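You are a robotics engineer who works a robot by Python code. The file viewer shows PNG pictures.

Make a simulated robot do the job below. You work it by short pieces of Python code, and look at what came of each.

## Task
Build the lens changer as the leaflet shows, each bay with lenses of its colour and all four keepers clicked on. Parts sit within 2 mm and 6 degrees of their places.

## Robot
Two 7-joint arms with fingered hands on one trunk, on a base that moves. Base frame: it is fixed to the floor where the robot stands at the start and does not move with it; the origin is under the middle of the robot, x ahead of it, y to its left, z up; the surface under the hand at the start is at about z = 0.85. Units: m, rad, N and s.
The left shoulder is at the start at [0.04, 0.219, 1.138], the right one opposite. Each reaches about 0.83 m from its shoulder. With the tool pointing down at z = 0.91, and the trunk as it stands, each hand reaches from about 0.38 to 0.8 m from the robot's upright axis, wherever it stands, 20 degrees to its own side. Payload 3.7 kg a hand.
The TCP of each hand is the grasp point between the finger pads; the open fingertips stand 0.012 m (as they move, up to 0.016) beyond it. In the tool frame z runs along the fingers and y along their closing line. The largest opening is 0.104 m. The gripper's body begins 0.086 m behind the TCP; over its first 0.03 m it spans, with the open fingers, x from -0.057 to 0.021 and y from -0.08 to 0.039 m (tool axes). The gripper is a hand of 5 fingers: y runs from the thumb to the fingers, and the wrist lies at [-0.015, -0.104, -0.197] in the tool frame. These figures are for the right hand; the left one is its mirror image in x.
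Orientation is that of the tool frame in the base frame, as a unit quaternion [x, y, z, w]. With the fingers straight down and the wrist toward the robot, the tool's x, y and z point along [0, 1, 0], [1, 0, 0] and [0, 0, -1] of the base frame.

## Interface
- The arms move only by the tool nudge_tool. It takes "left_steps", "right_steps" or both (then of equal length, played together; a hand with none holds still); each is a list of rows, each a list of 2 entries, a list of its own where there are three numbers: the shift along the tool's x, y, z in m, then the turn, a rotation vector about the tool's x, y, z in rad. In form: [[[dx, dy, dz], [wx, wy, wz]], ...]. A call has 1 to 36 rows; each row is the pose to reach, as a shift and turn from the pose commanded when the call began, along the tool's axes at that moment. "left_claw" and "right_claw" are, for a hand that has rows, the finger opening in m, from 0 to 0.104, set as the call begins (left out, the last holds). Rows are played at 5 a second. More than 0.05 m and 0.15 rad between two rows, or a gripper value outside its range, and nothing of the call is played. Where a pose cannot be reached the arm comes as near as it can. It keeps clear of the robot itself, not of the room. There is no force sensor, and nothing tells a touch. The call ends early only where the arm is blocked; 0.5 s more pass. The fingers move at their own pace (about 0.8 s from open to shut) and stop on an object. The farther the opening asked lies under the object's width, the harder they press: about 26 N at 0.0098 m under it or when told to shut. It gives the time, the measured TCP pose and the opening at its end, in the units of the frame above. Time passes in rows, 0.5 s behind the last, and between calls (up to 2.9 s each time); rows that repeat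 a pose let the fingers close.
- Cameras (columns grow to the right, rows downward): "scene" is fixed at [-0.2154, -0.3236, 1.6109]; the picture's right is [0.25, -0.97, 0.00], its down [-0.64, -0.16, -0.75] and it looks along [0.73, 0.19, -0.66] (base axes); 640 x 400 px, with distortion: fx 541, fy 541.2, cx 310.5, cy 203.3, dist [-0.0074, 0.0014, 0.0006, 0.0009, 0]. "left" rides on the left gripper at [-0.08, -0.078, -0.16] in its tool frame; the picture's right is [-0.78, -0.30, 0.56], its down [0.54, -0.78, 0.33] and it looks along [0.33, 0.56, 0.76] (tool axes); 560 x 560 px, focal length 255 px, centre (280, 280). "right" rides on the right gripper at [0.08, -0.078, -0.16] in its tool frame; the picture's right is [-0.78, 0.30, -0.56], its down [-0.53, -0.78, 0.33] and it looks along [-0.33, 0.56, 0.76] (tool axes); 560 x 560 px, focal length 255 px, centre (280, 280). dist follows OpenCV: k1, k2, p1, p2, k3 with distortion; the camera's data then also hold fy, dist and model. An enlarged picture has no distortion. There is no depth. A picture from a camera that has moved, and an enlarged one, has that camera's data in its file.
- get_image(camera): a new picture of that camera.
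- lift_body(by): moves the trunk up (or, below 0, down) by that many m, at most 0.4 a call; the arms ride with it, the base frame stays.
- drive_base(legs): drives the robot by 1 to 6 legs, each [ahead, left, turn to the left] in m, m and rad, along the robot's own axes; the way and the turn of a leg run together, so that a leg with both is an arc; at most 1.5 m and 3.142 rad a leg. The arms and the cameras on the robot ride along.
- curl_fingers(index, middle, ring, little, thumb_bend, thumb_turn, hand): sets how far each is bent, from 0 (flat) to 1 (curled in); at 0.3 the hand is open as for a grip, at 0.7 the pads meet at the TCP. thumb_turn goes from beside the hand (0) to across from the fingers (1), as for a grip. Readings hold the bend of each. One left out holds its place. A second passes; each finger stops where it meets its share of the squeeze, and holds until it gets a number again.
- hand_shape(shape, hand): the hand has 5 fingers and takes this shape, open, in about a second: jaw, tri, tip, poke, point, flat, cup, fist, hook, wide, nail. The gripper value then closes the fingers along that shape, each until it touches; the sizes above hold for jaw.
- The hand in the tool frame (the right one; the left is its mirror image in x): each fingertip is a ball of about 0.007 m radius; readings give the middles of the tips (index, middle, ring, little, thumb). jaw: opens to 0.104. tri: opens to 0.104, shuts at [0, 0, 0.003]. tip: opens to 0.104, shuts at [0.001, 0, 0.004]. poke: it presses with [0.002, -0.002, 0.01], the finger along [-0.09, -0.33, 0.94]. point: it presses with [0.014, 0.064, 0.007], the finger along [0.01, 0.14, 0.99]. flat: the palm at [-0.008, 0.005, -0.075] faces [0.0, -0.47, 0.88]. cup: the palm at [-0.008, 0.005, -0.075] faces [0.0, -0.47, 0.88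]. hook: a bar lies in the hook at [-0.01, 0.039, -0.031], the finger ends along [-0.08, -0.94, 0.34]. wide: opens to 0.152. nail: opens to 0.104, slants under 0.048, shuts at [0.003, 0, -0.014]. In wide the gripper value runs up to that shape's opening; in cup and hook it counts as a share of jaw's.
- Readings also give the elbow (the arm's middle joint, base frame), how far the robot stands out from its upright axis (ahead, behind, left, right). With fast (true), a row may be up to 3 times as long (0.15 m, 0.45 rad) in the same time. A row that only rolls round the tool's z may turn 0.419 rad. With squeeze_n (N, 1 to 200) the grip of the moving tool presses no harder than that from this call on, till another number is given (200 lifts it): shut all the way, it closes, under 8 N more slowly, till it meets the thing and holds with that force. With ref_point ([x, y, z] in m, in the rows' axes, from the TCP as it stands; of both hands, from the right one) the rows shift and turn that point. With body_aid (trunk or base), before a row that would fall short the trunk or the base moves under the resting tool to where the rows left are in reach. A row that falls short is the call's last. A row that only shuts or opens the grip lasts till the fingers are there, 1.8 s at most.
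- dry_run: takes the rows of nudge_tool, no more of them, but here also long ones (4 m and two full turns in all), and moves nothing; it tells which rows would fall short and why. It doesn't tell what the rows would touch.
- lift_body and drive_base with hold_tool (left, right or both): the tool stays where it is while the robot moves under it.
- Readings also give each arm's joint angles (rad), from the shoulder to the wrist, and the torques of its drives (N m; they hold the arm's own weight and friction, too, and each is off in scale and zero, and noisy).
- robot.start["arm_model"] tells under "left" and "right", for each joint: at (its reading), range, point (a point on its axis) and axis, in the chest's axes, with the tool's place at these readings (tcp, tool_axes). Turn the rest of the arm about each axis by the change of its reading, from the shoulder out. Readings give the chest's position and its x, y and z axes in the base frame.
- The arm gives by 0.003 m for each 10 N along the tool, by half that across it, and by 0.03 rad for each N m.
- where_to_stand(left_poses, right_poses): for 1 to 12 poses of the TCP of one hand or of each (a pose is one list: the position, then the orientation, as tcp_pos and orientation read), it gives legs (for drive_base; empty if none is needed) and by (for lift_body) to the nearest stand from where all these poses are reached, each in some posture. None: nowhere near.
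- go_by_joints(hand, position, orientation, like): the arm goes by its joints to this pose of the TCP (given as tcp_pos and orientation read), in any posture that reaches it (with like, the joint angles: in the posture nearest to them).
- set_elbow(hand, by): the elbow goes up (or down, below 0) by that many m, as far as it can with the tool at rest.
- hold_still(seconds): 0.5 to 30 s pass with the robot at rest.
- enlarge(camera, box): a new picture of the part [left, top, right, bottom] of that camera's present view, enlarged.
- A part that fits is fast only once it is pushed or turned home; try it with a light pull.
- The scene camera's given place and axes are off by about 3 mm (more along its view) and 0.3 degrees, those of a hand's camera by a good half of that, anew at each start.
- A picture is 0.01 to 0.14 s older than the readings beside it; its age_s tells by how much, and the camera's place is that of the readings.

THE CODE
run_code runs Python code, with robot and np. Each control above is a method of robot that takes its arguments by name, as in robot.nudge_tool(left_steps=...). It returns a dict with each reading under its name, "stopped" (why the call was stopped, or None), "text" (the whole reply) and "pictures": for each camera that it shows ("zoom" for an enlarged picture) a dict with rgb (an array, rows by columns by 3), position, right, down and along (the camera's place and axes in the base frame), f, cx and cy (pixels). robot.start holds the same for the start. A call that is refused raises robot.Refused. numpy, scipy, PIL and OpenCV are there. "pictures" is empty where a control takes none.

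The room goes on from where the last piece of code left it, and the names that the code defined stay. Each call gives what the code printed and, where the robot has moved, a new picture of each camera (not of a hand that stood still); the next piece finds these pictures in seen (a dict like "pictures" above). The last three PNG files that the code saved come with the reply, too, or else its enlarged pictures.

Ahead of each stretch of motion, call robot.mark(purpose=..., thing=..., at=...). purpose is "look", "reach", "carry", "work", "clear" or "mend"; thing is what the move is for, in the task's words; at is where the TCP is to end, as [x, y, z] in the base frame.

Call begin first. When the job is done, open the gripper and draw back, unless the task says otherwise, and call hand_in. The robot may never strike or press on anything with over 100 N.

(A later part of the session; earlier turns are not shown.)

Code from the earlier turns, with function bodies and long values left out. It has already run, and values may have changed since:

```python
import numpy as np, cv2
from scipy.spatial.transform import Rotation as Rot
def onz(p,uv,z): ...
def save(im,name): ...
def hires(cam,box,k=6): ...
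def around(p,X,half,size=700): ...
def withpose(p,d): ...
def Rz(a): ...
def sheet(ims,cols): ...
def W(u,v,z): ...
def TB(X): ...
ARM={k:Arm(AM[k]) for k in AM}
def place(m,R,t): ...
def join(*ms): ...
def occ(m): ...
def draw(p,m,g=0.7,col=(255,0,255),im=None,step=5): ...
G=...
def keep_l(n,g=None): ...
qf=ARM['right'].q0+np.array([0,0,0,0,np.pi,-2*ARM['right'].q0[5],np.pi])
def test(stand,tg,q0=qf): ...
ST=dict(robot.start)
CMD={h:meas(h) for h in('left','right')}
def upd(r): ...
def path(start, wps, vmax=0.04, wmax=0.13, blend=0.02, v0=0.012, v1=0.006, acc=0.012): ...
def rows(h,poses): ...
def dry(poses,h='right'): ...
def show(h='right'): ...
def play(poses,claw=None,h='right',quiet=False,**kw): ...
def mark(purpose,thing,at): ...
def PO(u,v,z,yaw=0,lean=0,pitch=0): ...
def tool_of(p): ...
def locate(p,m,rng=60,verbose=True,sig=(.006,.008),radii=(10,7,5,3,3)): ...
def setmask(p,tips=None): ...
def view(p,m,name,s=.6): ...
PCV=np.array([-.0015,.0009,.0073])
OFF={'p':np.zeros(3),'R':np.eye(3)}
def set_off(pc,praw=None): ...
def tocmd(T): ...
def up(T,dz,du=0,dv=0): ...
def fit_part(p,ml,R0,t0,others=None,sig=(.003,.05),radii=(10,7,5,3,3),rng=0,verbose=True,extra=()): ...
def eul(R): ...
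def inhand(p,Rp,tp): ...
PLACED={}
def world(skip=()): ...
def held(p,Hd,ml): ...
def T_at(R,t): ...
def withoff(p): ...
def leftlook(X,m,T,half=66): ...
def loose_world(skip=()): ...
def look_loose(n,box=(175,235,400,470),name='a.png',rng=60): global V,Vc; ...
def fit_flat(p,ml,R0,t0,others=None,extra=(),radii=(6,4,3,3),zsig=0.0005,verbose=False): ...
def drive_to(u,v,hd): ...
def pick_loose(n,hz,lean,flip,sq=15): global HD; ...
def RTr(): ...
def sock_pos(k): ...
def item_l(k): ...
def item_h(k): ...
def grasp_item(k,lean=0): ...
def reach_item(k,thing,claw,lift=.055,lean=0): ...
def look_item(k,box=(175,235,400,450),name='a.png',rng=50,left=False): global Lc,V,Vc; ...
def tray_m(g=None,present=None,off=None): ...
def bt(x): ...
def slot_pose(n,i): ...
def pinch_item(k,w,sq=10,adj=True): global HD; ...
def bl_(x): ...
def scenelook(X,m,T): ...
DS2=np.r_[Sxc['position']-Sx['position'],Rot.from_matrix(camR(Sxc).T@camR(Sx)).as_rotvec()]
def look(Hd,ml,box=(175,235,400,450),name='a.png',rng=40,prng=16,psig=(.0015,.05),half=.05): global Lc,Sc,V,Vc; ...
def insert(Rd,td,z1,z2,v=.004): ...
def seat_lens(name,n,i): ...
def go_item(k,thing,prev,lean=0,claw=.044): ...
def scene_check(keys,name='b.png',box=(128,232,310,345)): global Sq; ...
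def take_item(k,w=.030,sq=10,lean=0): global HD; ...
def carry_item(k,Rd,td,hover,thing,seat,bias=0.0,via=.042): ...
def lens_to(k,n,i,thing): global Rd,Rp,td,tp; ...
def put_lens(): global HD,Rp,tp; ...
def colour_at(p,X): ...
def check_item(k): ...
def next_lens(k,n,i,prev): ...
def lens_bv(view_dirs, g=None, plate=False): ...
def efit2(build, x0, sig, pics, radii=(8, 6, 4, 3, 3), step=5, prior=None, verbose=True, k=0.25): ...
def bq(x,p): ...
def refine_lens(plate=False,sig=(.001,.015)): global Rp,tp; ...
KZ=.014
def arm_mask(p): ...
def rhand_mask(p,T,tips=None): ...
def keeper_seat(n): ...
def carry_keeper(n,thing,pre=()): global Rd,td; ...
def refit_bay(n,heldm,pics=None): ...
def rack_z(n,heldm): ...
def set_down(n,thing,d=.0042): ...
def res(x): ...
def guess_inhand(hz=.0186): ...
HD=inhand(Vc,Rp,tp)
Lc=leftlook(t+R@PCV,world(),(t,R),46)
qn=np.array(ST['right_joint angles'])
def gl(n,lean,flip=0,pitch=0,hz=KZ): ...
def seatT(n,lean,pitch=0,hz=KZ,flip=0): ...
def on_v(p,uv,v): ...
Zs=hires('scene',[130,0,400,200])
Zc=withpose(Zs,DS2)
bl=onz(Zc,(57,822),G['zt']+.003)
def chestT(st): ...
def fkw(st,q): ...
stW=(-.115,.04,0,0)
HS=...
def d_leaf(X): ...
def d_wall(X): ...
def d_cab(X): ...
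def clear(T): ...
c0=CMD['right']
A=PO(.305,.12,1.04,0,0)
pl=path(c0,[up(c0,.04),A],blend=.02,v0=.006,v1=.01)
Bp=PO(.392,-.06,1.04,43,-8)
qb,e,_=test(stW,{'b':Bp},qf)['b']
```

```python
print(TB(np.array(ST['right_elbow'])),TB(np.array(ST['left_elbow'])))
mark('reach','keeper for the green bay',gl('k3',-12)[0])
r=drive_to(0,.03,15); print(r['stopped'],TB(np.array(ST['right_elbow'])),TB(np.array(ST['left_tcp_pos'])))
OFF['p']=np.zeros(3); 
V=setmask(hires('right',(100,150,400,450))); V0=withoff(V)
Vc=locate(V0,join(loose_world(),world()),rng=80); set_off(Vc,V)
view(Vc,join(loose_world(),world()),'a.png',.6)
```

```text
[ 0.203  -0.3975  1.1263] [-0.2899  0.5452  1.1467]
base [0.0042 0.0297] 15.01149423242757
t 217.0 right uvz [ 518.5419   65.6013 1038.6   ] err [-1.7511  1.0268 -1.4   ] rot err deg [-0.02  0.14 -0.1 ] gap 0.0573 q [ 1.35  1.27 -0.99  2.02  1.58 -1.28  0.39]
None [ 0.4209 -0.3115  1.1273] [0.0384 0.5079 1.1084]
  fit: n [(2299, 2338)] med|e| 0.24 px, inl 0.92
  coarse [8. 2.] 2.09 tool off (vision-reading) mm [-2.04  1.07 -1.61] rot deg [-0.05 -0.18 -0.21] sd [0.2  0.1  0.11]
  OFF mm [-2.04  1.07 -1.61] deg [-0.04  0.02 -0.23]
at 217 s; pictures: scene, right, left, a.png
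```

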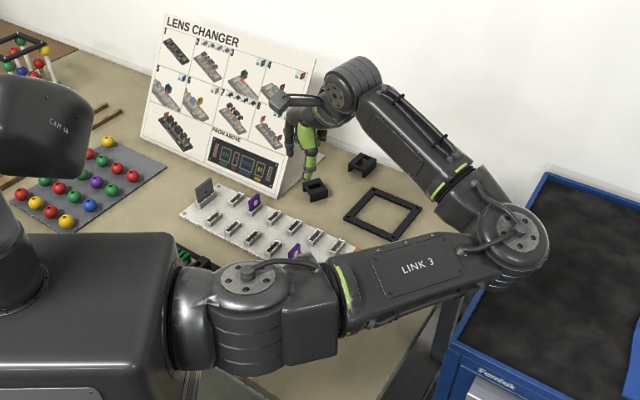

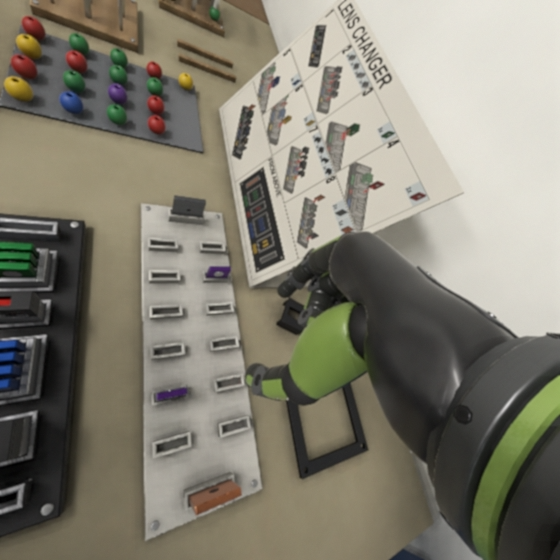

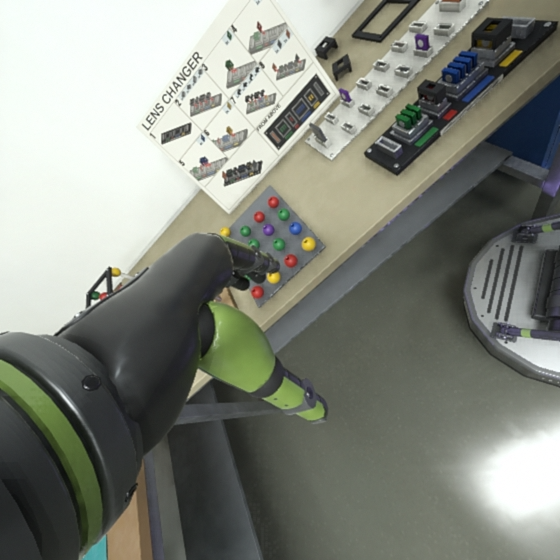

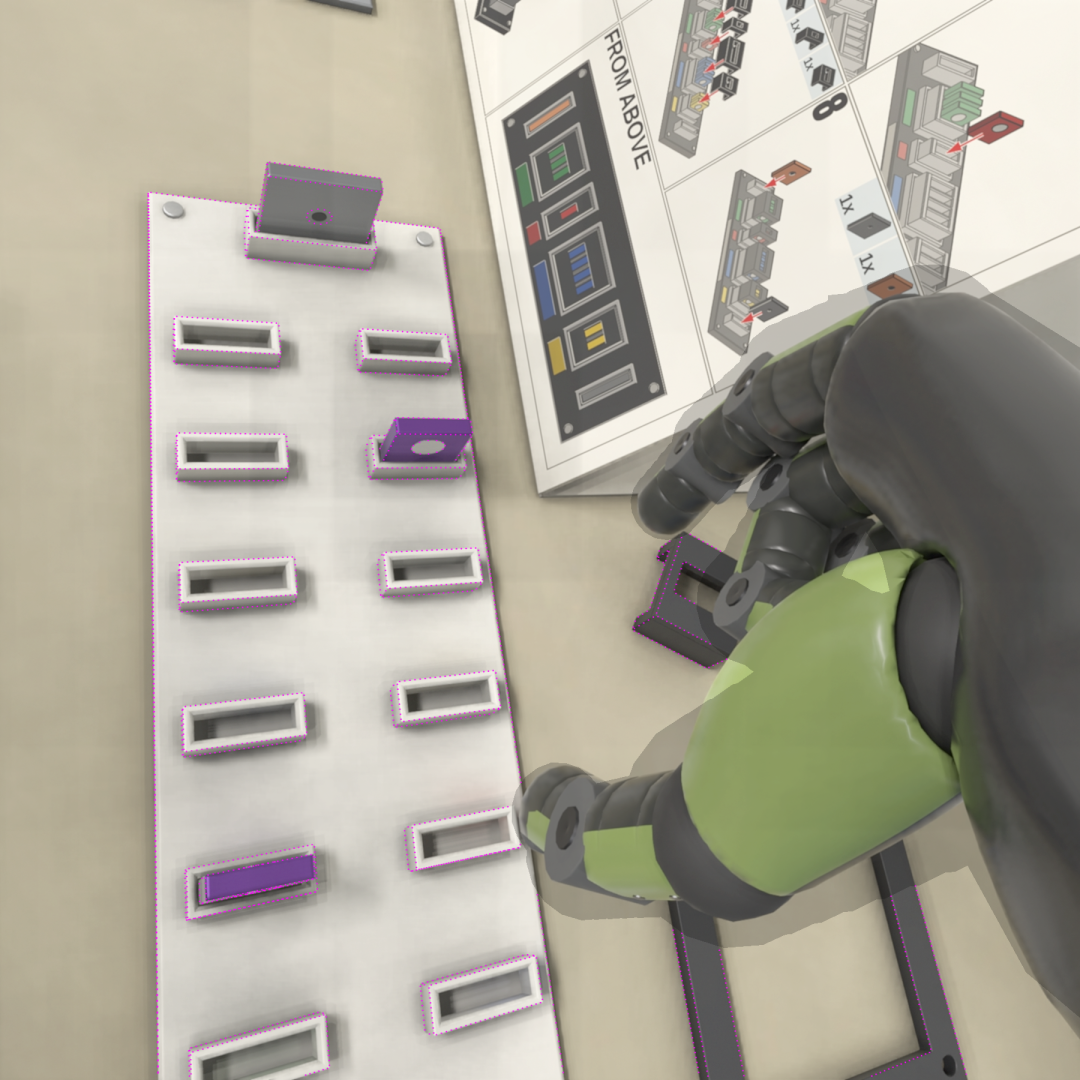

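```python
def simarm(pl,center=0.0,show_=True):
    c=np.array(ST['chest position']); Rc=np.array(ST['chest axes']).T; q=np.array(ST['right_joint angles']); out=[]
    for T in pl:
        q,e,P=ARM['right'].ik(Rc.T@(T[0]-c),Rc.T@T[1],q,40,center); Pw=c+ARM['right'].fk(q)[2]@Rc.T
        if show_: print(TB(T[0]).round(3),q.round(2),round(e*1000,1),'elbow',TB(Pw[3]).round(3),'cab',round(d_cab(Pw[3]),3),clear(T))
    return q
OFF['p']=W(0,.001,-.0015)
LN3=-12
Tg=tocmd(gl('k3',LN3)); Th=up(Tg,.03); c0=CMD['right']
pl=path(c0,[up(Th,.045,-.025,-.04),Th],blend=.03,v0=.012,v1=.005)
simarm(pl); r=robot.dry_run(right_steps=rows('right',pl)); print(r['text'])
```

```text
[0.532 0.066 1.029] [ 1.32  1.27 -1.    1.96  1.58 -1.25  0.33] 0.0 elbow [ 0.418 -0.306  1.124] cab 0.158 [(134, 0), (225, 8), (303, 17)]
[0.551 0.068 1.012] [ 1.29  1.25 -1.02  1.89  1.58 -1.21  0.26] 0.0 elbow [ 0.421 -0.302  1.118] cab 0.152 [(112, 1), (206, 8), (291, 17)]
[0.576 0.07  0.989] [ 1.25  1.22 -1.04  1.78  1.59 -1.15  0.17] 0.0 elbow [ 0.425 -0.294  1.11 ] cab 0.144 [(84, 1), (179, 8), (275, 17)]
[0.603 0.073 0.965] [ 1.21  1.17 -1.05  1.66  1.6  -1.11  0.07] 0.0 elbow [ 0.431 -0.283  1.101] cab 0.135 [(60, 1), (151, 8), (260, 17)]
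[0.626 0.081 0.939] [ 1.18  1.11 -1.07  1.53  1.61 -1.08 -0.02] 0.0 elbow [ 0.438 -0.265  1.09 ] cab 0.126 [(39, 2), (127, 8), (251, 17)]
[0.639 0.097 0.919] [ 1.17  1.04 -1.08  1.44  1.6  -1.05 -0.05] 0.0 elbow [ 0.445 -0.246  1.081] cab 0.122 [(25, 2), (114, 8), (254, 17)]
[0.646 0.109 0.906] [ 1.16  0.99 -1.09  1.38  1.59 -1.03 -0.08] 0.0 elbow [ 0.45  -0.232  1.074] cab 0.122 [(21, 3), (107, 8), (258, 17)]
[0.65  0.115 0.899] [ 1.16  0.96 -1.09  1.35  1.58 -1.02 -0.09] 0.0 elbow [ 0.451 -0.225  1.071] cab 0.123 [(20, 3), (103, 8), (261, 17)]
every row is in reach
right fingertips at the last pose, as now bent (base frame): [[0.675, -0.085, 0.895], [0.657, -0.125, 0.944], [0.664, -0.141, 0.947], [0.672, -0.152, 0.951], [0.618, -0.131, 0.896]]
at 217 s; pictures: scene
```

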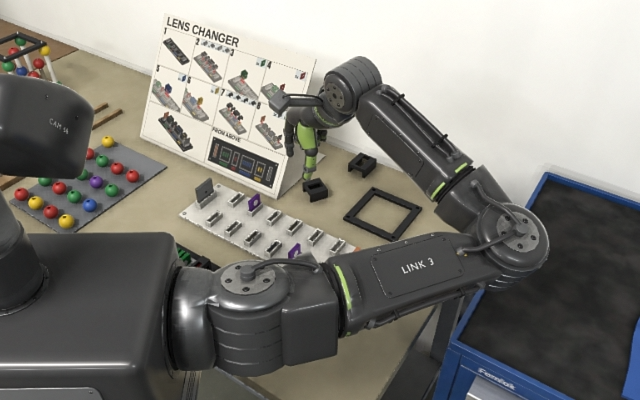

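```python
play(pl); print('elbow',TB(np.array(ST['right_elbow'])))
look_loose('k3',box=(150,200,400,470))
```

```text
t 219.3 right uvz [646.7677 114.2118 898.9   ] err [-3.2583 -0.5747 -0.1335] rot err deg [-0.06  0.1  -0.03] gap 0.0573 q [ 1.14  0.97 -1.07  1.38  1.55 -1.03 -0.06]
elbow [ 0.4549 -0.2289  1.0674]
  fit: n [(540, 540)] med|e| 0.21 px, inl 0.98
  coarse [12. -4.] 1.89 tool off (vision-reading) mm [-1.61 -0.09 -0.58] rot deg [-0.06 -0.1  -0.29] sd [0.38 0.32 0.13]
  OFF mm [-1.61  0.91 -2.08] deg [-0.08  0.04 -0.24]
  fit: n [(349, 349)] med|e| 0.54 px, inl 0.98
   k3 was [650.5 116.6  58.1] now [650.5 116.5  58.1]
  pinch [648.8 116.5 889.5]
at 219 s; pictures: scene, right, a.png
```

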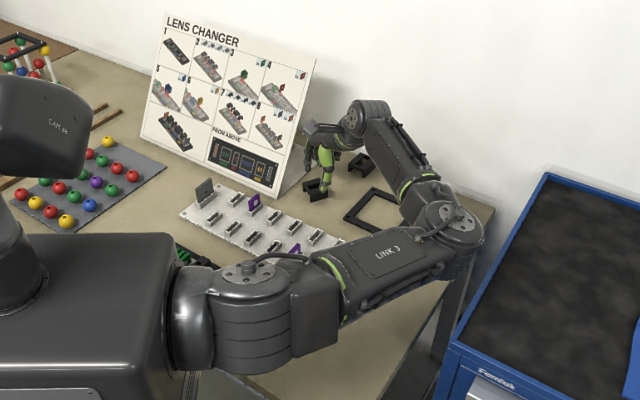

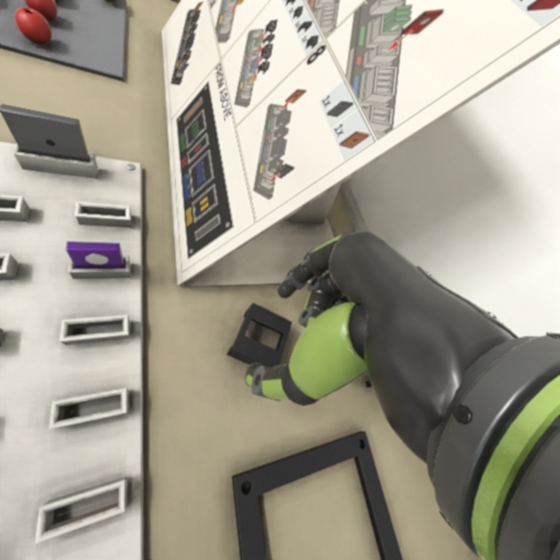

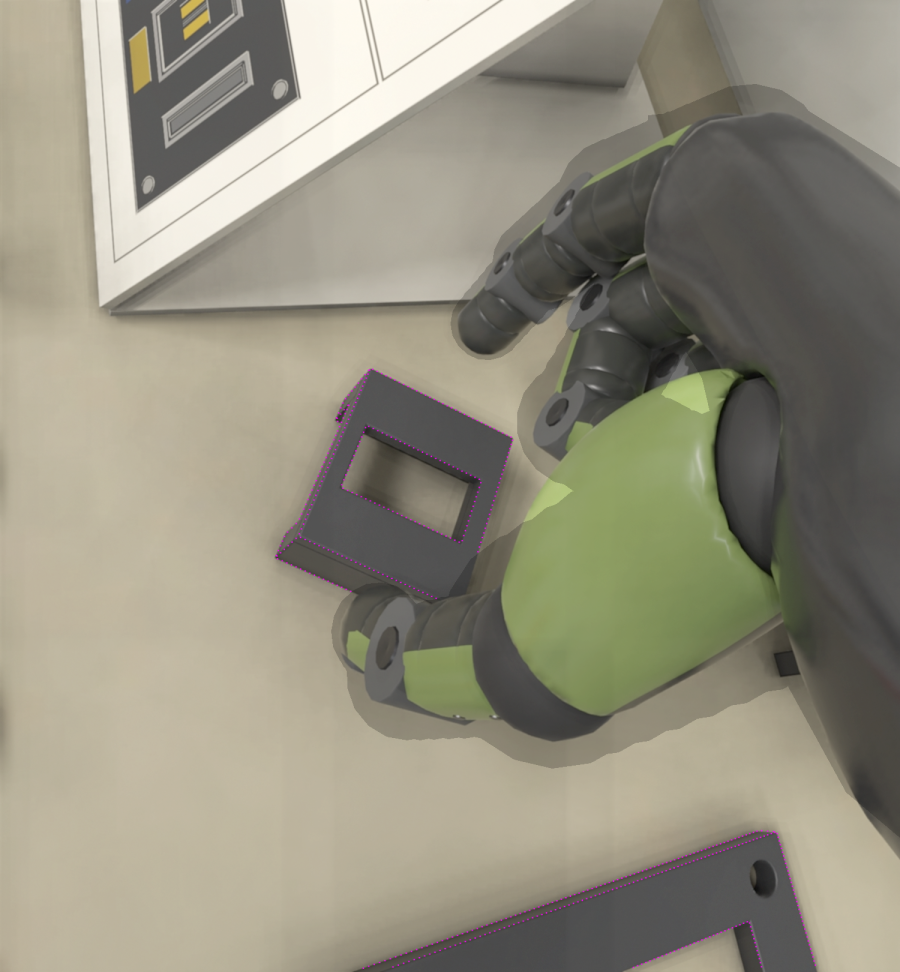

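```python
pick_loose('k3',KZ,LN3,0,sq=13)
c0=CMD['right']
OFFF=dict(OFF)
Rd,td=keeper_seat(3); OFF['p']=W(0,.002,-.0015); OFF['R']=np.eye(3)
Th=T_at(Rd,td+[0,0,.024])
w2=up(c0,.075,-.035,-.04); w3=PO(.47,.12,.965,30,LN3)
pl=path(c0,[up(c0,.028),w2,w3,up(Th,.028,.01,0),Th],blend=.022,v0=.006,v1=.004)
simarm(pl); dry(pl)
```

```text
t 220.3 right uvz [646.123  114.8318 870.3   ] err [-5.5272 -0.0152  0.687 ] rot err deg [-0.09  0.12  0.01] gap 0.0573 q [ 1.11  0.96 -1.11  1.35  1.57 -0.96 -0.09]
gap 0.0381 [0.0009, 0.0246, 0.0038] [-0.0002, -0.0281, 0.0034]
[0.652 0.115 0.881] [ 1.13  0.95 -1.1   1.32  1.58 -0.99 -0.11] 0.0 elbow [ 0.45  -0.224  1.064] cab 0.118 [(27, 3), (101, 8), (254, 17)]
[0.647 0.109 0.901] [ 1.16  0.98 -1.09  1.37  1.59 -1.02 -0.08] 0.0 elbow [ 0.449 -0.232  1.072] cab 0.121 [(22, 3), (106, 8), (257, 17)]
[0.631 0.092 0.925] [ 1.17  1.06 -1.08  1.48  1.6  -1.05 -0.03] 0.0 elbow [ 0.442 -0.255  1.083] cab 0.122 [(28, 2), (122, 8), (252, 17)]
[0.604 0.079 0.946] [ 1.18  1.16 -1.07  1.65  1.57 -1.06  0.12] 0.0 elbow [ 0.431 -0.281  1.095] cab 0.129 [(49, 2), (149, 8), (253, 17)]
[0.568 0.09  0.951] [ 1.19  1.2  -1.1   1.86  1.4  -1.05  0.46] 0.0 elbow [ 0.425 -0.292  1.1  ] cab 0.134 [(61, 1), (188, 8), (266, 17)]
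[0.532 0.101 0.956] [ 1.2   1.21 -1.12  2.04  1.23 -1.11  0.79] 0.0 elbow [ 0.425 -0.293  1.102] cab 0.136 [(82, 0), (227, 8), (282, 17)]
[0.496 0.112 0.961] [ 1.22  1.17 -1.13  2.2   1.08 -1.24  1.1 ] 0.0 elbow [ 0.431 -0.282  1.1  ] cab 0.135 [(108, 0), (267, 8), (299, 17)]
[0.46  0.125 0.964] [ 1.25  1.08 -1.14  2.32  0.97 -1.43  1.38] 0.0 elbow [ 0.444 -0.256  1.095] cab 0.133 [(135, 0), (308, 8), (318, 17)]
[0.427 0.141 0.963] [ 1.27  0.93 -1.18  2.39  0.89 -1.65  1.64] 0.0 elbow [ 0.459 -0.212  1.086] cab 0.143 [(159, 0), (347, 8), (340, 17)]
[0.394 0.158 0.961] [ 1.29  0.74 -1.23  2.42  0.85 -1.87  1.88] 0.0 elbow [ 0.468 -0.154  1.078] cab 0.175 [(185, 0), (381, 2), (368, 16)]
[0.361 0.174 0.959] [ 1.45  0.57 -1.41  2.41  0.93 -1.98  2.22] 0.0 elbow [ 0.472 -0.095  1.109] cab 0.241 [(212, 0), (413, 2), (395, 11)]
[0.334 0.187 0.954] [ 1.6   0.42 -1.57  2.38  1.05 -1.98  2.51] 0.0 elbow [ 0.465 -0.047  1.147] cab 0.303 [(232, 0), (440, 2), (406, 8)]
[0.322 0.19  0.938] [ 1.59  0.36 -1.64  2.37  1.04 -1.98  2.6 ] 0.0 elbow [ 0.46  -0.029  1.145] cab 0.315 [(236, 1), (452, 2), (407, 8)]
[0.319 0.19  0.929] [ 1.57  0.35 -1.66  2.37  1.01 -1.98  2.62] 0.0 elbow [ 0.459 -0.026  1.139] cab 0.315 [(235, 1), (455, 2), (406, 11)]
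14 rows; every row is in reach
right fingertips at the last pose, as now bent (base frame): [[0.385, 0.066, 0.926], [0.351, 0.056, 0.979], [0.342, 0.042, 0.983], [0.337, 0.031, 0.987], [0.335, 0.084, 0.927]]
at 222 s; pictures: scene, right
```

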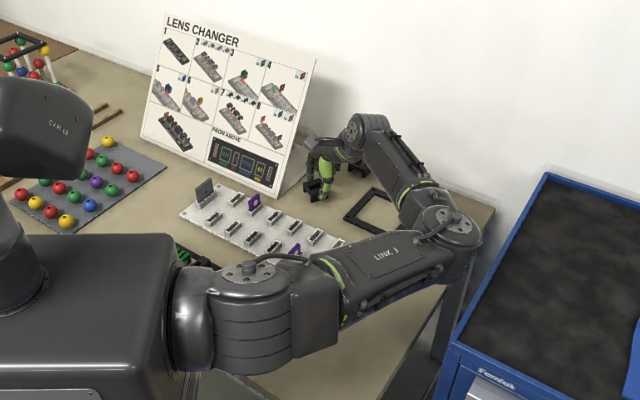

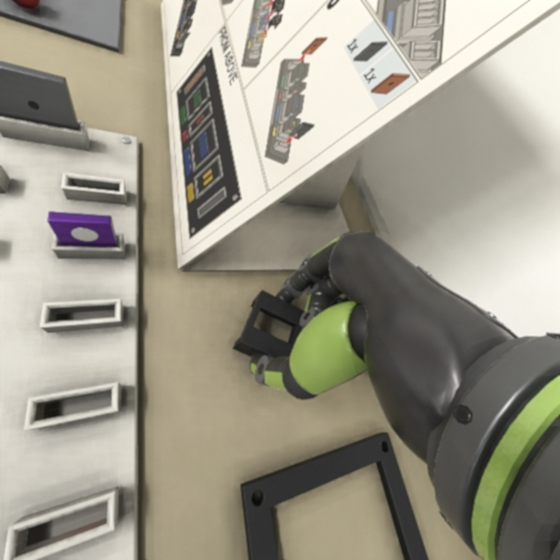

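```python
mark('carry','keeper onto the green bay',T_at(Rd,td)[0])
play(pl); print('elbow',TB(np.array(ST['right_elbow'])),ST['right_fingertips'][0],ST['right_fingertips'][4])
def look2(Hd,ml,box=(175,235,400,450),name='a.png',rng=50,prng=20,psig=(.0015,.05),half=.045):
    global V,Vc,Lc
    wm=world()
    V=setmask(hires('right',box)); V0=withoff(V)
    Vc=locate(V0,join(wm,occ(held(V0,Hd,ml))),rng=rng); set_off(Vc,V)
    t,R=tool_of(Vc); R0,t0=R@Hd[0],t+R@Hd[1]
    Rp,tp,sd=fit_part(Vc,ml,R0,t0,others=wm,rng=prng,sig=psig); print('  part (right cam)',(TB(tp)*1000).round(2),eul(Rp))
    mo=join(wm,occ(place(ml,Rp,tp)))
    Lc=leftlook(t+R@PCV,mo,(t,R),46)
    Rp,tp,sd=fit_part(Vc,ml,Rp,tp,others=wm,extra=[Lc],radii=(8,6,4,3,3)); print('  part (both)     ',(TB(tp)*1000).round(2),eul(Rp),'sd',(sd*1000).round(2),'in hand',(R.T@(tp-t)*1000).round(1))
    m=join(wm,place(ml,Rp,tp)); X=t+R@PCV-[0,0,.012]
    save(sheet([draw(around(P,X,half,800),m) for P in(Vc,Lc)],2),name)
    return Rp,tp
Rp,tp=look2(HD,keep_l(3)); print('err',(TB(tp-td)*1000).round(2))
```

```text
t 225.6 right uvz [316.1188 190.6751 929.3   ] err [-2.9239  0.728  -0.0805] rot err deg [-0.15  0.12 -0.2 ] gap 0.0374 q [ 1.61  0.33 -1.68  2.38  1.05 -1.96  2.66]
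elbow [ 0.4596 -0.0215  1.1461] [0.0009, 0.0246, 0.0038] [-0.0002, -0.0281, 0.0034]
  fit: n [(1203, 1244)] med|e| 0.38 px, inl 0.91
  coarse [ 16. -20.] 1.9 tool off (vision-reading) mm [-3.48  1.23  0.8 ] rot deg [ 0.02 -0.05 -0.13] sd [0.22 0.18 0.13]
  OFF mm [-3.48  3.23 -0.7 ] deg [-0.21  0.07 -0.24]
  fit: n [(289, 297)] med|e| 0.17 px, inl 0.90
  part (right cam) [315.27 193.29 907.29] [-0.39  0.08 -0.6 ]
  fit: n [(288, 297), (141, 152)] med|e| 0.24 px, inl 0.91
  part (both)      [315.28 193.29 907.28] [-0.39  0.05 -0.62] sd [0.07 0.07 0.11 2.39 2.16 1.32] in hand [-4.3 -0.3 21. ]
err [-4.66  1.29 24.85]
at 226 s; pictures: scene, right, a.png
```

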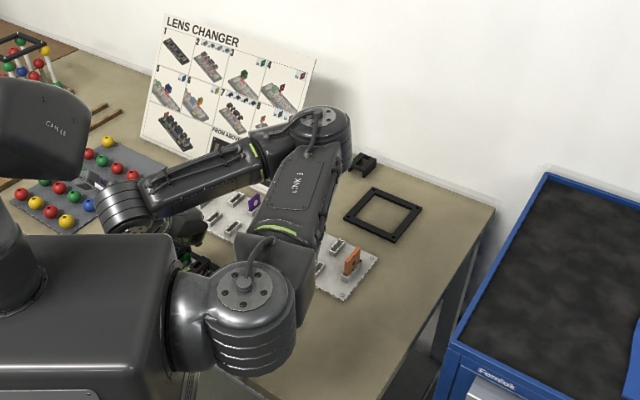

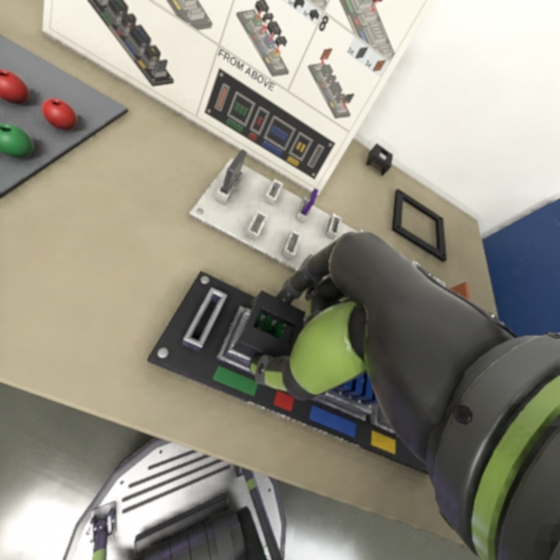

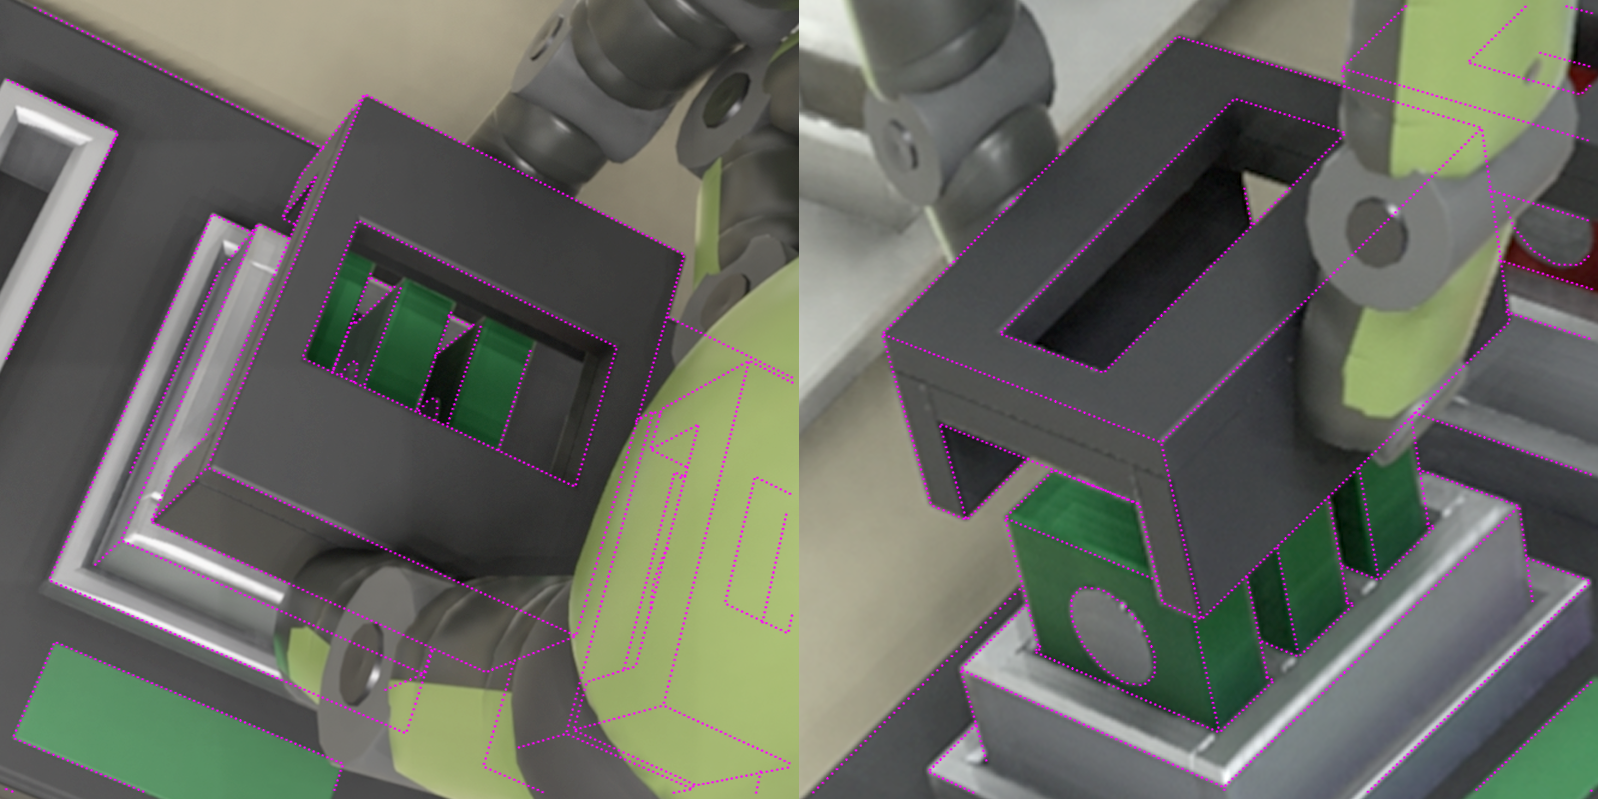

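```python
HD=inhand(Vc,Rp,tp)
cs=refit_bay(3,place(keep_l(3),Rp,tp),pics=[Vc,Lc])
Rd,td=keeper_seat(3); td=np.r_[(td[:2]+cs[:2])/2,td[2]]; print(TB(td)*1000,eul(Rd))
play(path(CMD['right'],[T_at(Rd,td+[0,0,.0195])],v0=.003,v1=.002,vmax=.004))
Rp,tp=look2(HD,keep_l(3),prng=12,rng=30); print('err',(TB(tp-td)*1000).round(2))
```

```text
fit: n [(136, 138), (86, 86)] med|e| 0.18 px, inl 0.90
   r3 [320.25 191.87 859.76] -0.1
    g0 top [320.49 180.9  899.91] [-0.08  0.24 -0.48]
    g1 top [320.09 191.91 899.89] [-0.05 -0.15 -0.22]
    g2 top [320.04 203.09 899.77] [-0.12 -0.23 -0.26]
   stack centre - rack centre [0.02 0.13]
[320.2577 191.9294 882.4101] [ 0.   0.  -0.1]
t 226.6 right uvz [320.7767 188.615  924.4   ] err [-3.2234  0.1703  0.3904] rot err deg [ 0.03  0.12 -0.15] gap 0.0374 q [ 1.66  0.35 -1.76  2.38  1.04 -1.88  2.68]
  fit: n [(1285, 1324)] med|e| 0.31 px, inl 0.90
  coarse [0. 8.] 2.34 tool off (vision-reading) mm [0.79 0.22 0.36] rot deg [ 0.09 -0.21 -0.17] sd [0.19 0.18 0.11]
  OFF mm [-2.69  3.45 -0.34] deg [ 0.05 -0.12 -0.28]
  fit: n [(292, 296)] med|e| 0.15 px, inl 0.88
  part (right cam) [320.73 192.3  902.78] [ 0.23  0.21 -0.16]
  fit: n [(286, 296), (131, 148)] med|e| 0.26 px, inl 0.90
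  part (both)      [321.13 192.22 902.22] [ 0.22 -0.15 -0.13] sd [0.08 0.07 0.12 2.45 2.54 1.31] in hand [-4.3 -0.2 21. ]
err [ 0.87  0.29 19.81]
at 227 s; pictures: scene, right, a.png
```

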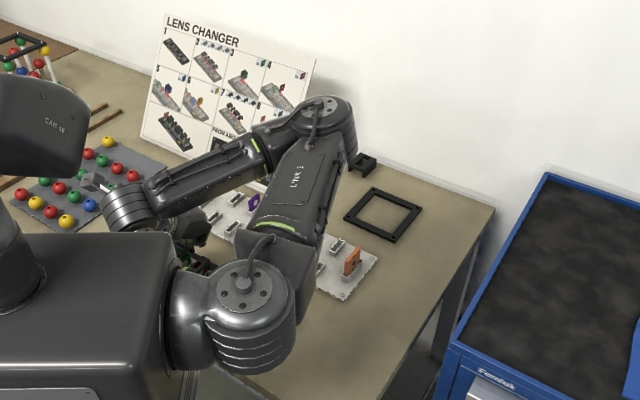

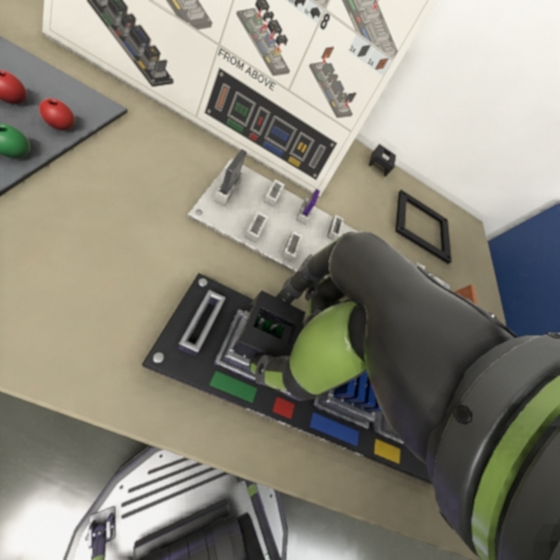

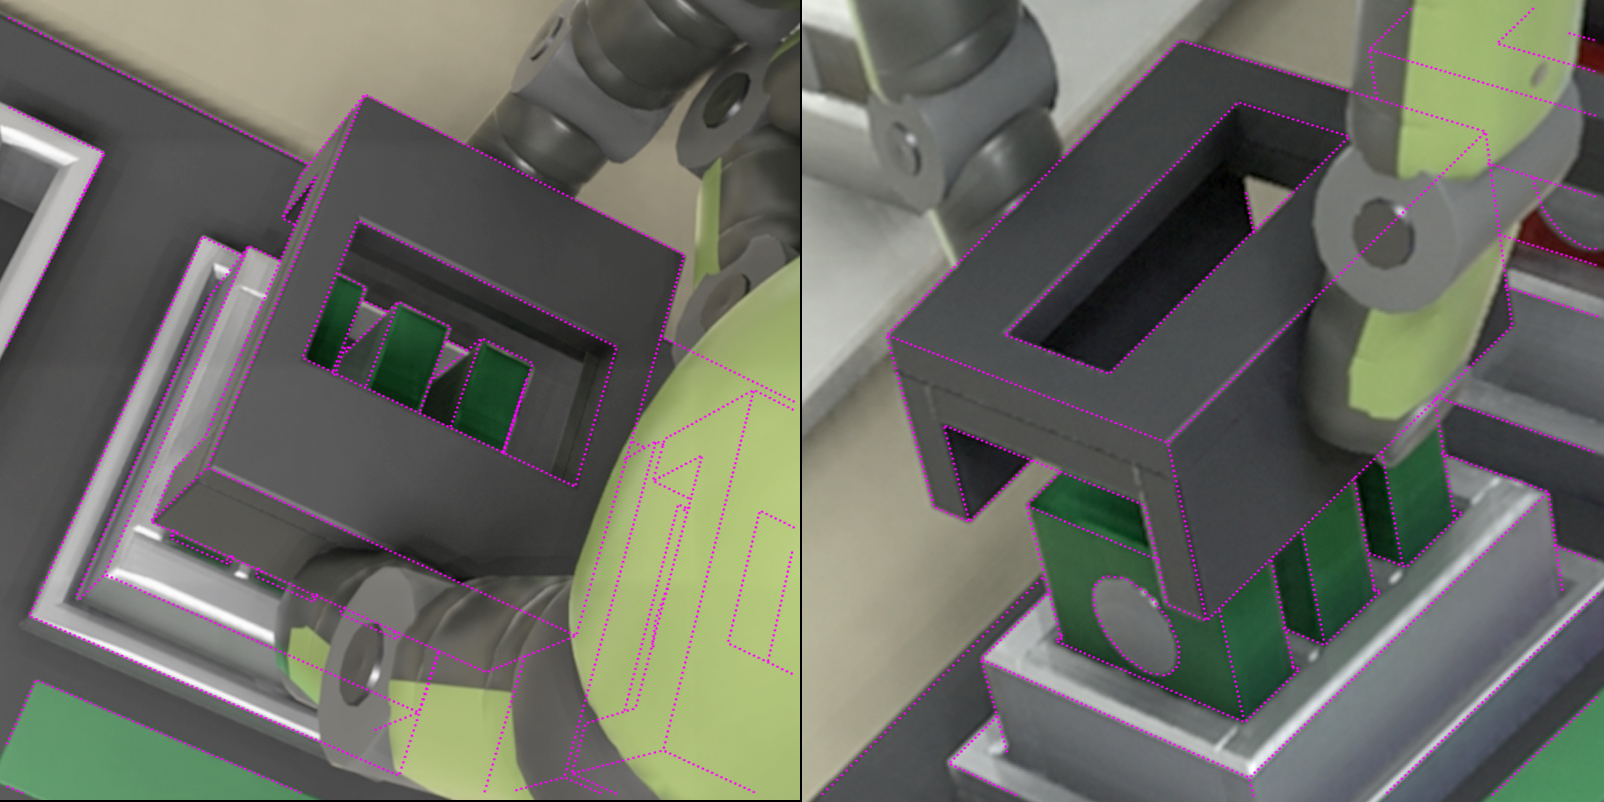

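```python
HD=inhand(Vc,Rp,tp)
insert(Rd,td,.0186,.0032)
Rp,tp=look2(HD,keep_l(3),prng=12,rng=30); print('err',(TB(tp-td)*1000).round(2), ST['right_joint torques'])
```

```text
t 228.2 right uvz [319.9101 189.2623 907.7   ] err [-3.2787  1.0242  0.2984] rot err deg [ 0.25 -0.03 -0.18] gap 0.0374 q [ 1.68  0.32 -1.84  2.38  1.01 -1.83  2.73]
  fit: n [(1174, 1198)] med|e| 0.28 px, inl 0.92
  coarse [ 2. -4.] 2.25 tool off (vision-reading) mm [-0.28 -0.14 -1.09] rot deg [ 0.06 -0.24 -0.22] sd [0.16 0.15 0.1 ]
  OFF mm [-2.97  3.31 -1.43] deg [ 0.14 -0.26 -0.3 ]
  fit: n [(294, 295)] med|e| 0.15 px, inl 0.88
  part (right cam) [320.04 191.77 884.56] [-0.03 -0.16 -0.09]
  fit: n [(294, 295), (130, 139)] med|e| 0.35 px, inl 0.90
  part (both)      [319.95 191.78 884.78] [-0.06 -0.16 -0.14] sd [0.07 0.07 0.11 2.52 2.22 1.45] in hand [-4.3 -0.3 20.8]
err [-0.31 -0.15  2.37] [16.84, -0.09, 6.71, -0.52, -0.89, -0.58, -0.18]
at 228 s; pictures: scene, right, a.png
```

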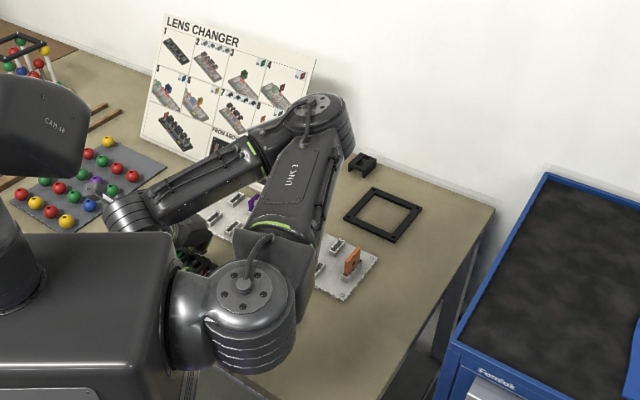

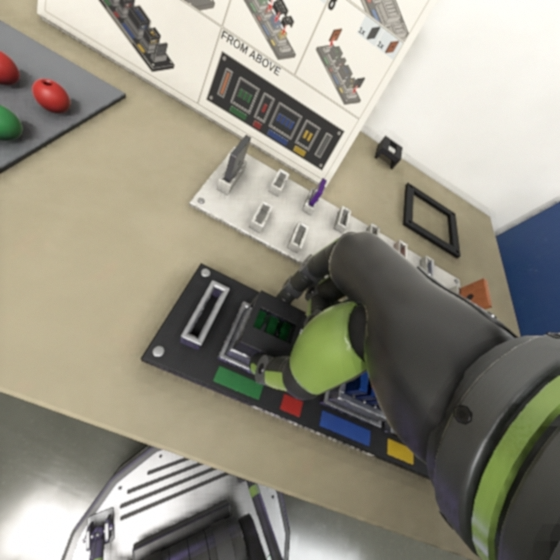

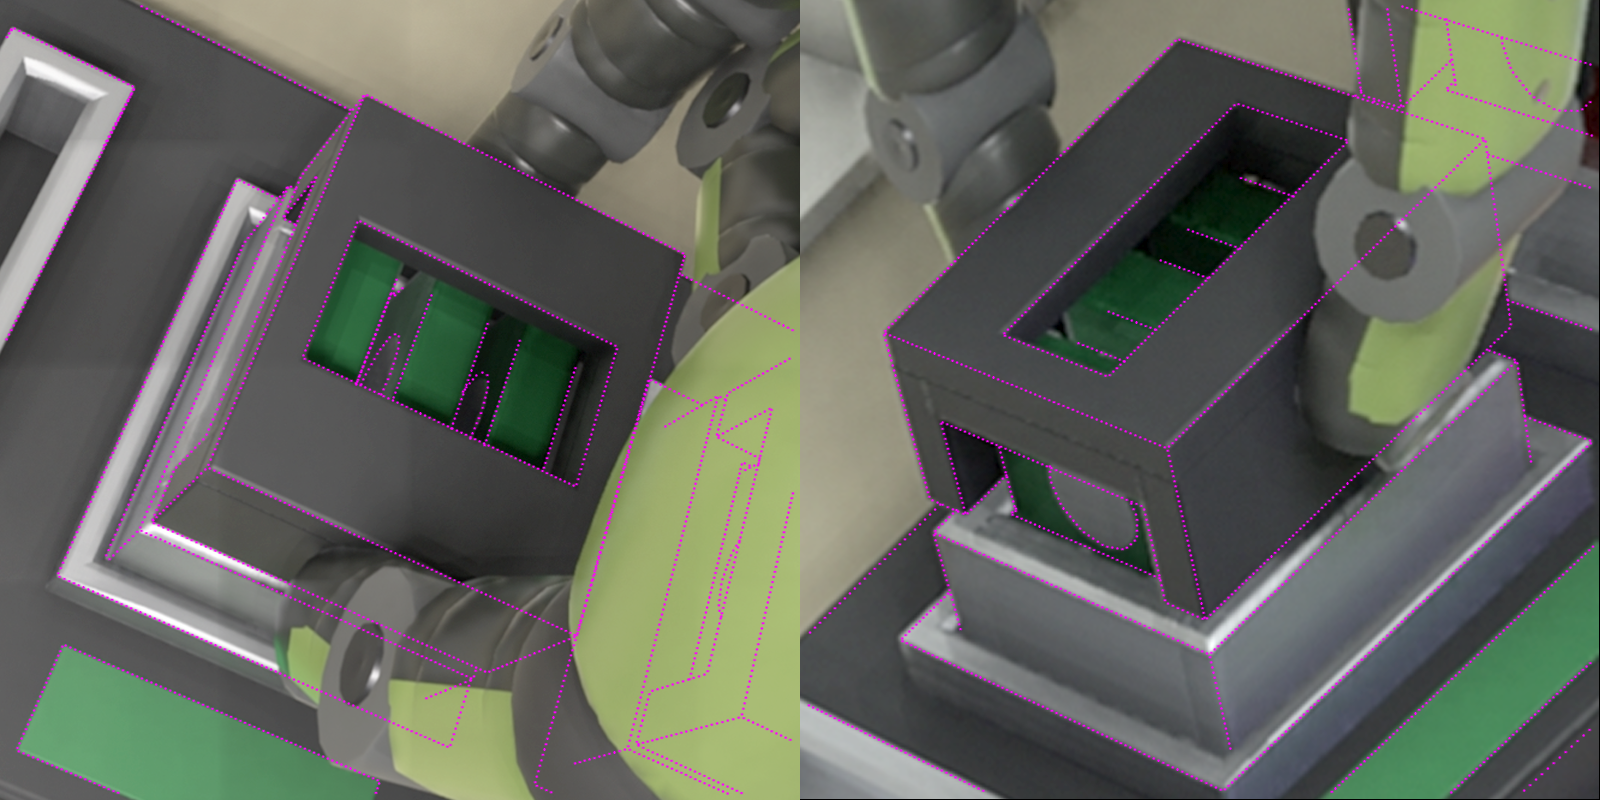

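```python
HD=inhand(Vc,Rp,tp)
Tp=T_at(Rd,td+[0,0,-.0065]); mark('work','press the keeper home on the green bay',Tp[0])
play(path(CMD['right'],[T_at(Rd,td+[0,0,.0005]),Tp],v0=.002,v1=.001,vmax=.0025))
print(ST['right_fingertips'][0],ST['right_fingertips'][4],ST['right_finger_gap'],ST['right_joint torques'])
OFFS=dict(OFF)
Rp,tp=look2(HD,keep_l(3),prng=16,rng=50); print('err',(TB(tp-td)*1000).round(2))
```

```text
t 229.3 right uvz [320.1259 189.5512 903.1   ] err [-3.4288  1.1855  4.5645] rot err deg [ 0.33  0.01 -0.3 ] gap 0.0377 q [ 1.67  0.33 -1.85  2.37  0.99 -1.82  2.72]
[0.0009, 0.0246, 0.0038] [-0.0002, -0.0281, 0.0034] 0.0377 [12.49, -0.12, 3.46, -0.58, 0.46, 0.25, -0.29]
  fit: n [(1179, 1319)] med|e| 0.28 px, inl 0.89
  coarse [2. 6.] 1.8 tool off (vision-reading) mm [-0.35  0.34  5.31] rot deg [-0.01 -0.36 -0.11] sd [0.16 0.15 0.1 ]
  OFF mm [-3.32  3.64  3.88] deg [ 0.06 -0.23 -0.34]
  fit: n [(290, 293)] med|e| 0.24 px, inl 0.87
  part (right cam) [319.87 192.07 882.32] [-0.1  -0.04 -0.09]
  fit: n [(290, 293), (130, 133)] med|e| 0.24 px, inl 0.89
  part (both)      [319.81 192.09 882.48] [-0.09 -0.05 -0.1 ] sd [0.07 0.07 0.11 2.47 2.24 1.4 ] in hand [-4.2 -0.4 19.5]
err [-0.45  0.17  0.07]
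at 229 s; pictures: scene, right, a.png
```

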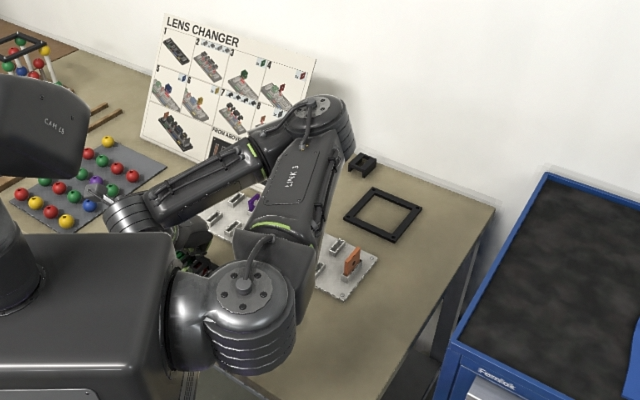

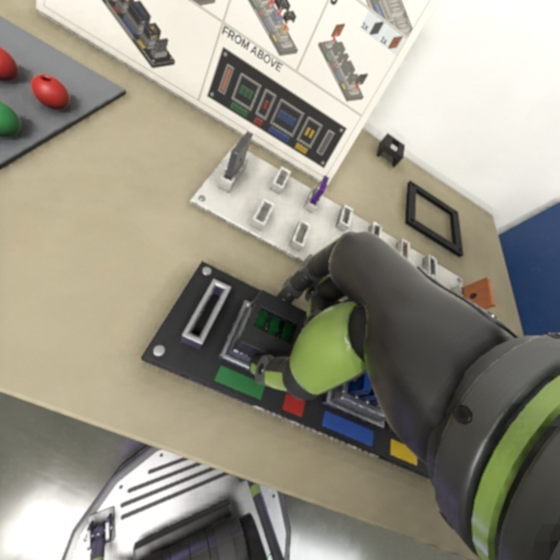

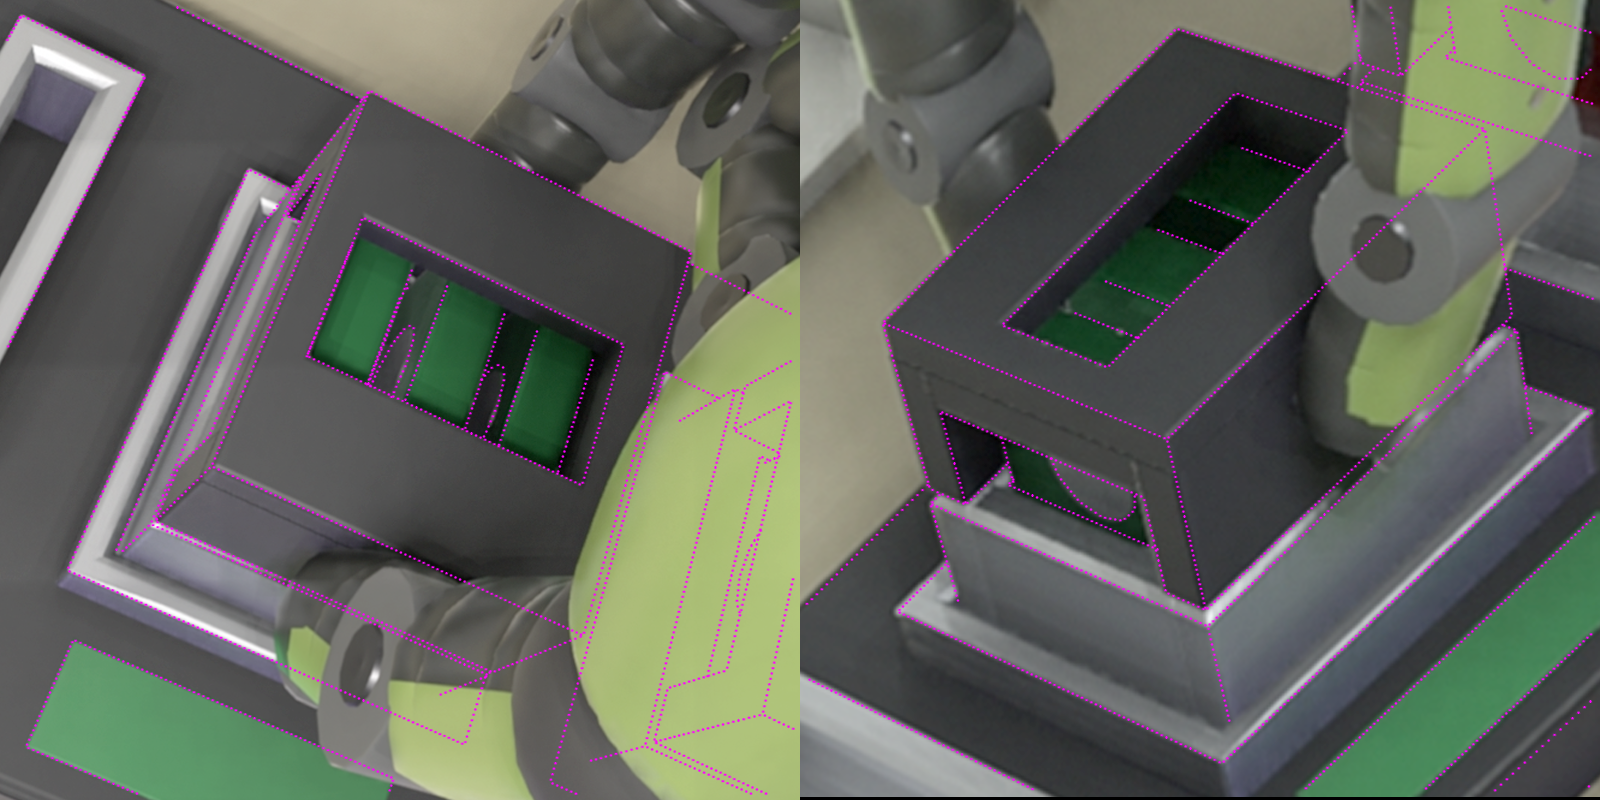

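```python
OFF.update(OFFS)
c0=CMD['right']; Tn=(c0[0]+W(0,0,.009),c0[1]); mark('work','light pull on the green keeper',Tn[0])
play(path(c0,[Tn],v0=.003,v1=.001,vmax=.003))
Rp,tp=look2(HD,keep_l(3),prng=16,rng=50); print('err',(TB(tp-td)*1000).round(2))
def rack_z2(n,heldm):
    ml,R,t=PLACED['r%d'%n]; R2,t2=fit_flat(Vc,ml,R,t,join(world(['r%d'%n]),heldm),[Lc],(9,6,4,3,3),zsig=.002,verbose=True); print('  rack shift',(TB(t2-t)*1000).round(2)); return t2
t2=rack_z2(3,place(keep_l(3),Rp,tp))
```

```text
t 230.2 right uvz [318.5785 189.4262 906.9   ] err [-4.9761  1.0605 -0.6355] rot err deg [-0.19  0.07 -0.2 ] gap 0.0376 q [ 1.68  0.33 -1.84  2.37  1.01 -1.82  2.72]
  fit: n [(1154, 1182)] med|e| 0.32 px, inl 0.86
  coarse [ 4. -4.] 2.19 tool off (vision-reading) mm [-0.56  0.03 -1.31] rot deg [-0.01 -0.3  -0.26] sd [0.16 0.17 0.12]
  OFF mm [-3.53  3.34 -2.74] deg [-0.3  -0.05 -0.33]
  fit: n [(288, 292)] med|e| 0.21 px, inl 0.88
  part (right cam) [319.56 191.94 883.55] [ 0.15  0.01 -0.06]
  fit: n [(287, 291), (131, 137)] med|e| 0.22 px, inl 0.91
  part (both)      [319.52 191.97 883.67] [ 0.2  -0.   -0.06] sd [0.07 0.07 0.11 2.5  2.31 1.43] in hand [-4.1 -0.4 20.7]
err [-0.74  0.05  1.26]
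  fit: n [(138, 143), (52, 52)] med|e| 0.46 px, inl 0.95
  rack shift [ 0.19 -0.11  1.08]
at 230 s; pictures: scene, a.png
```

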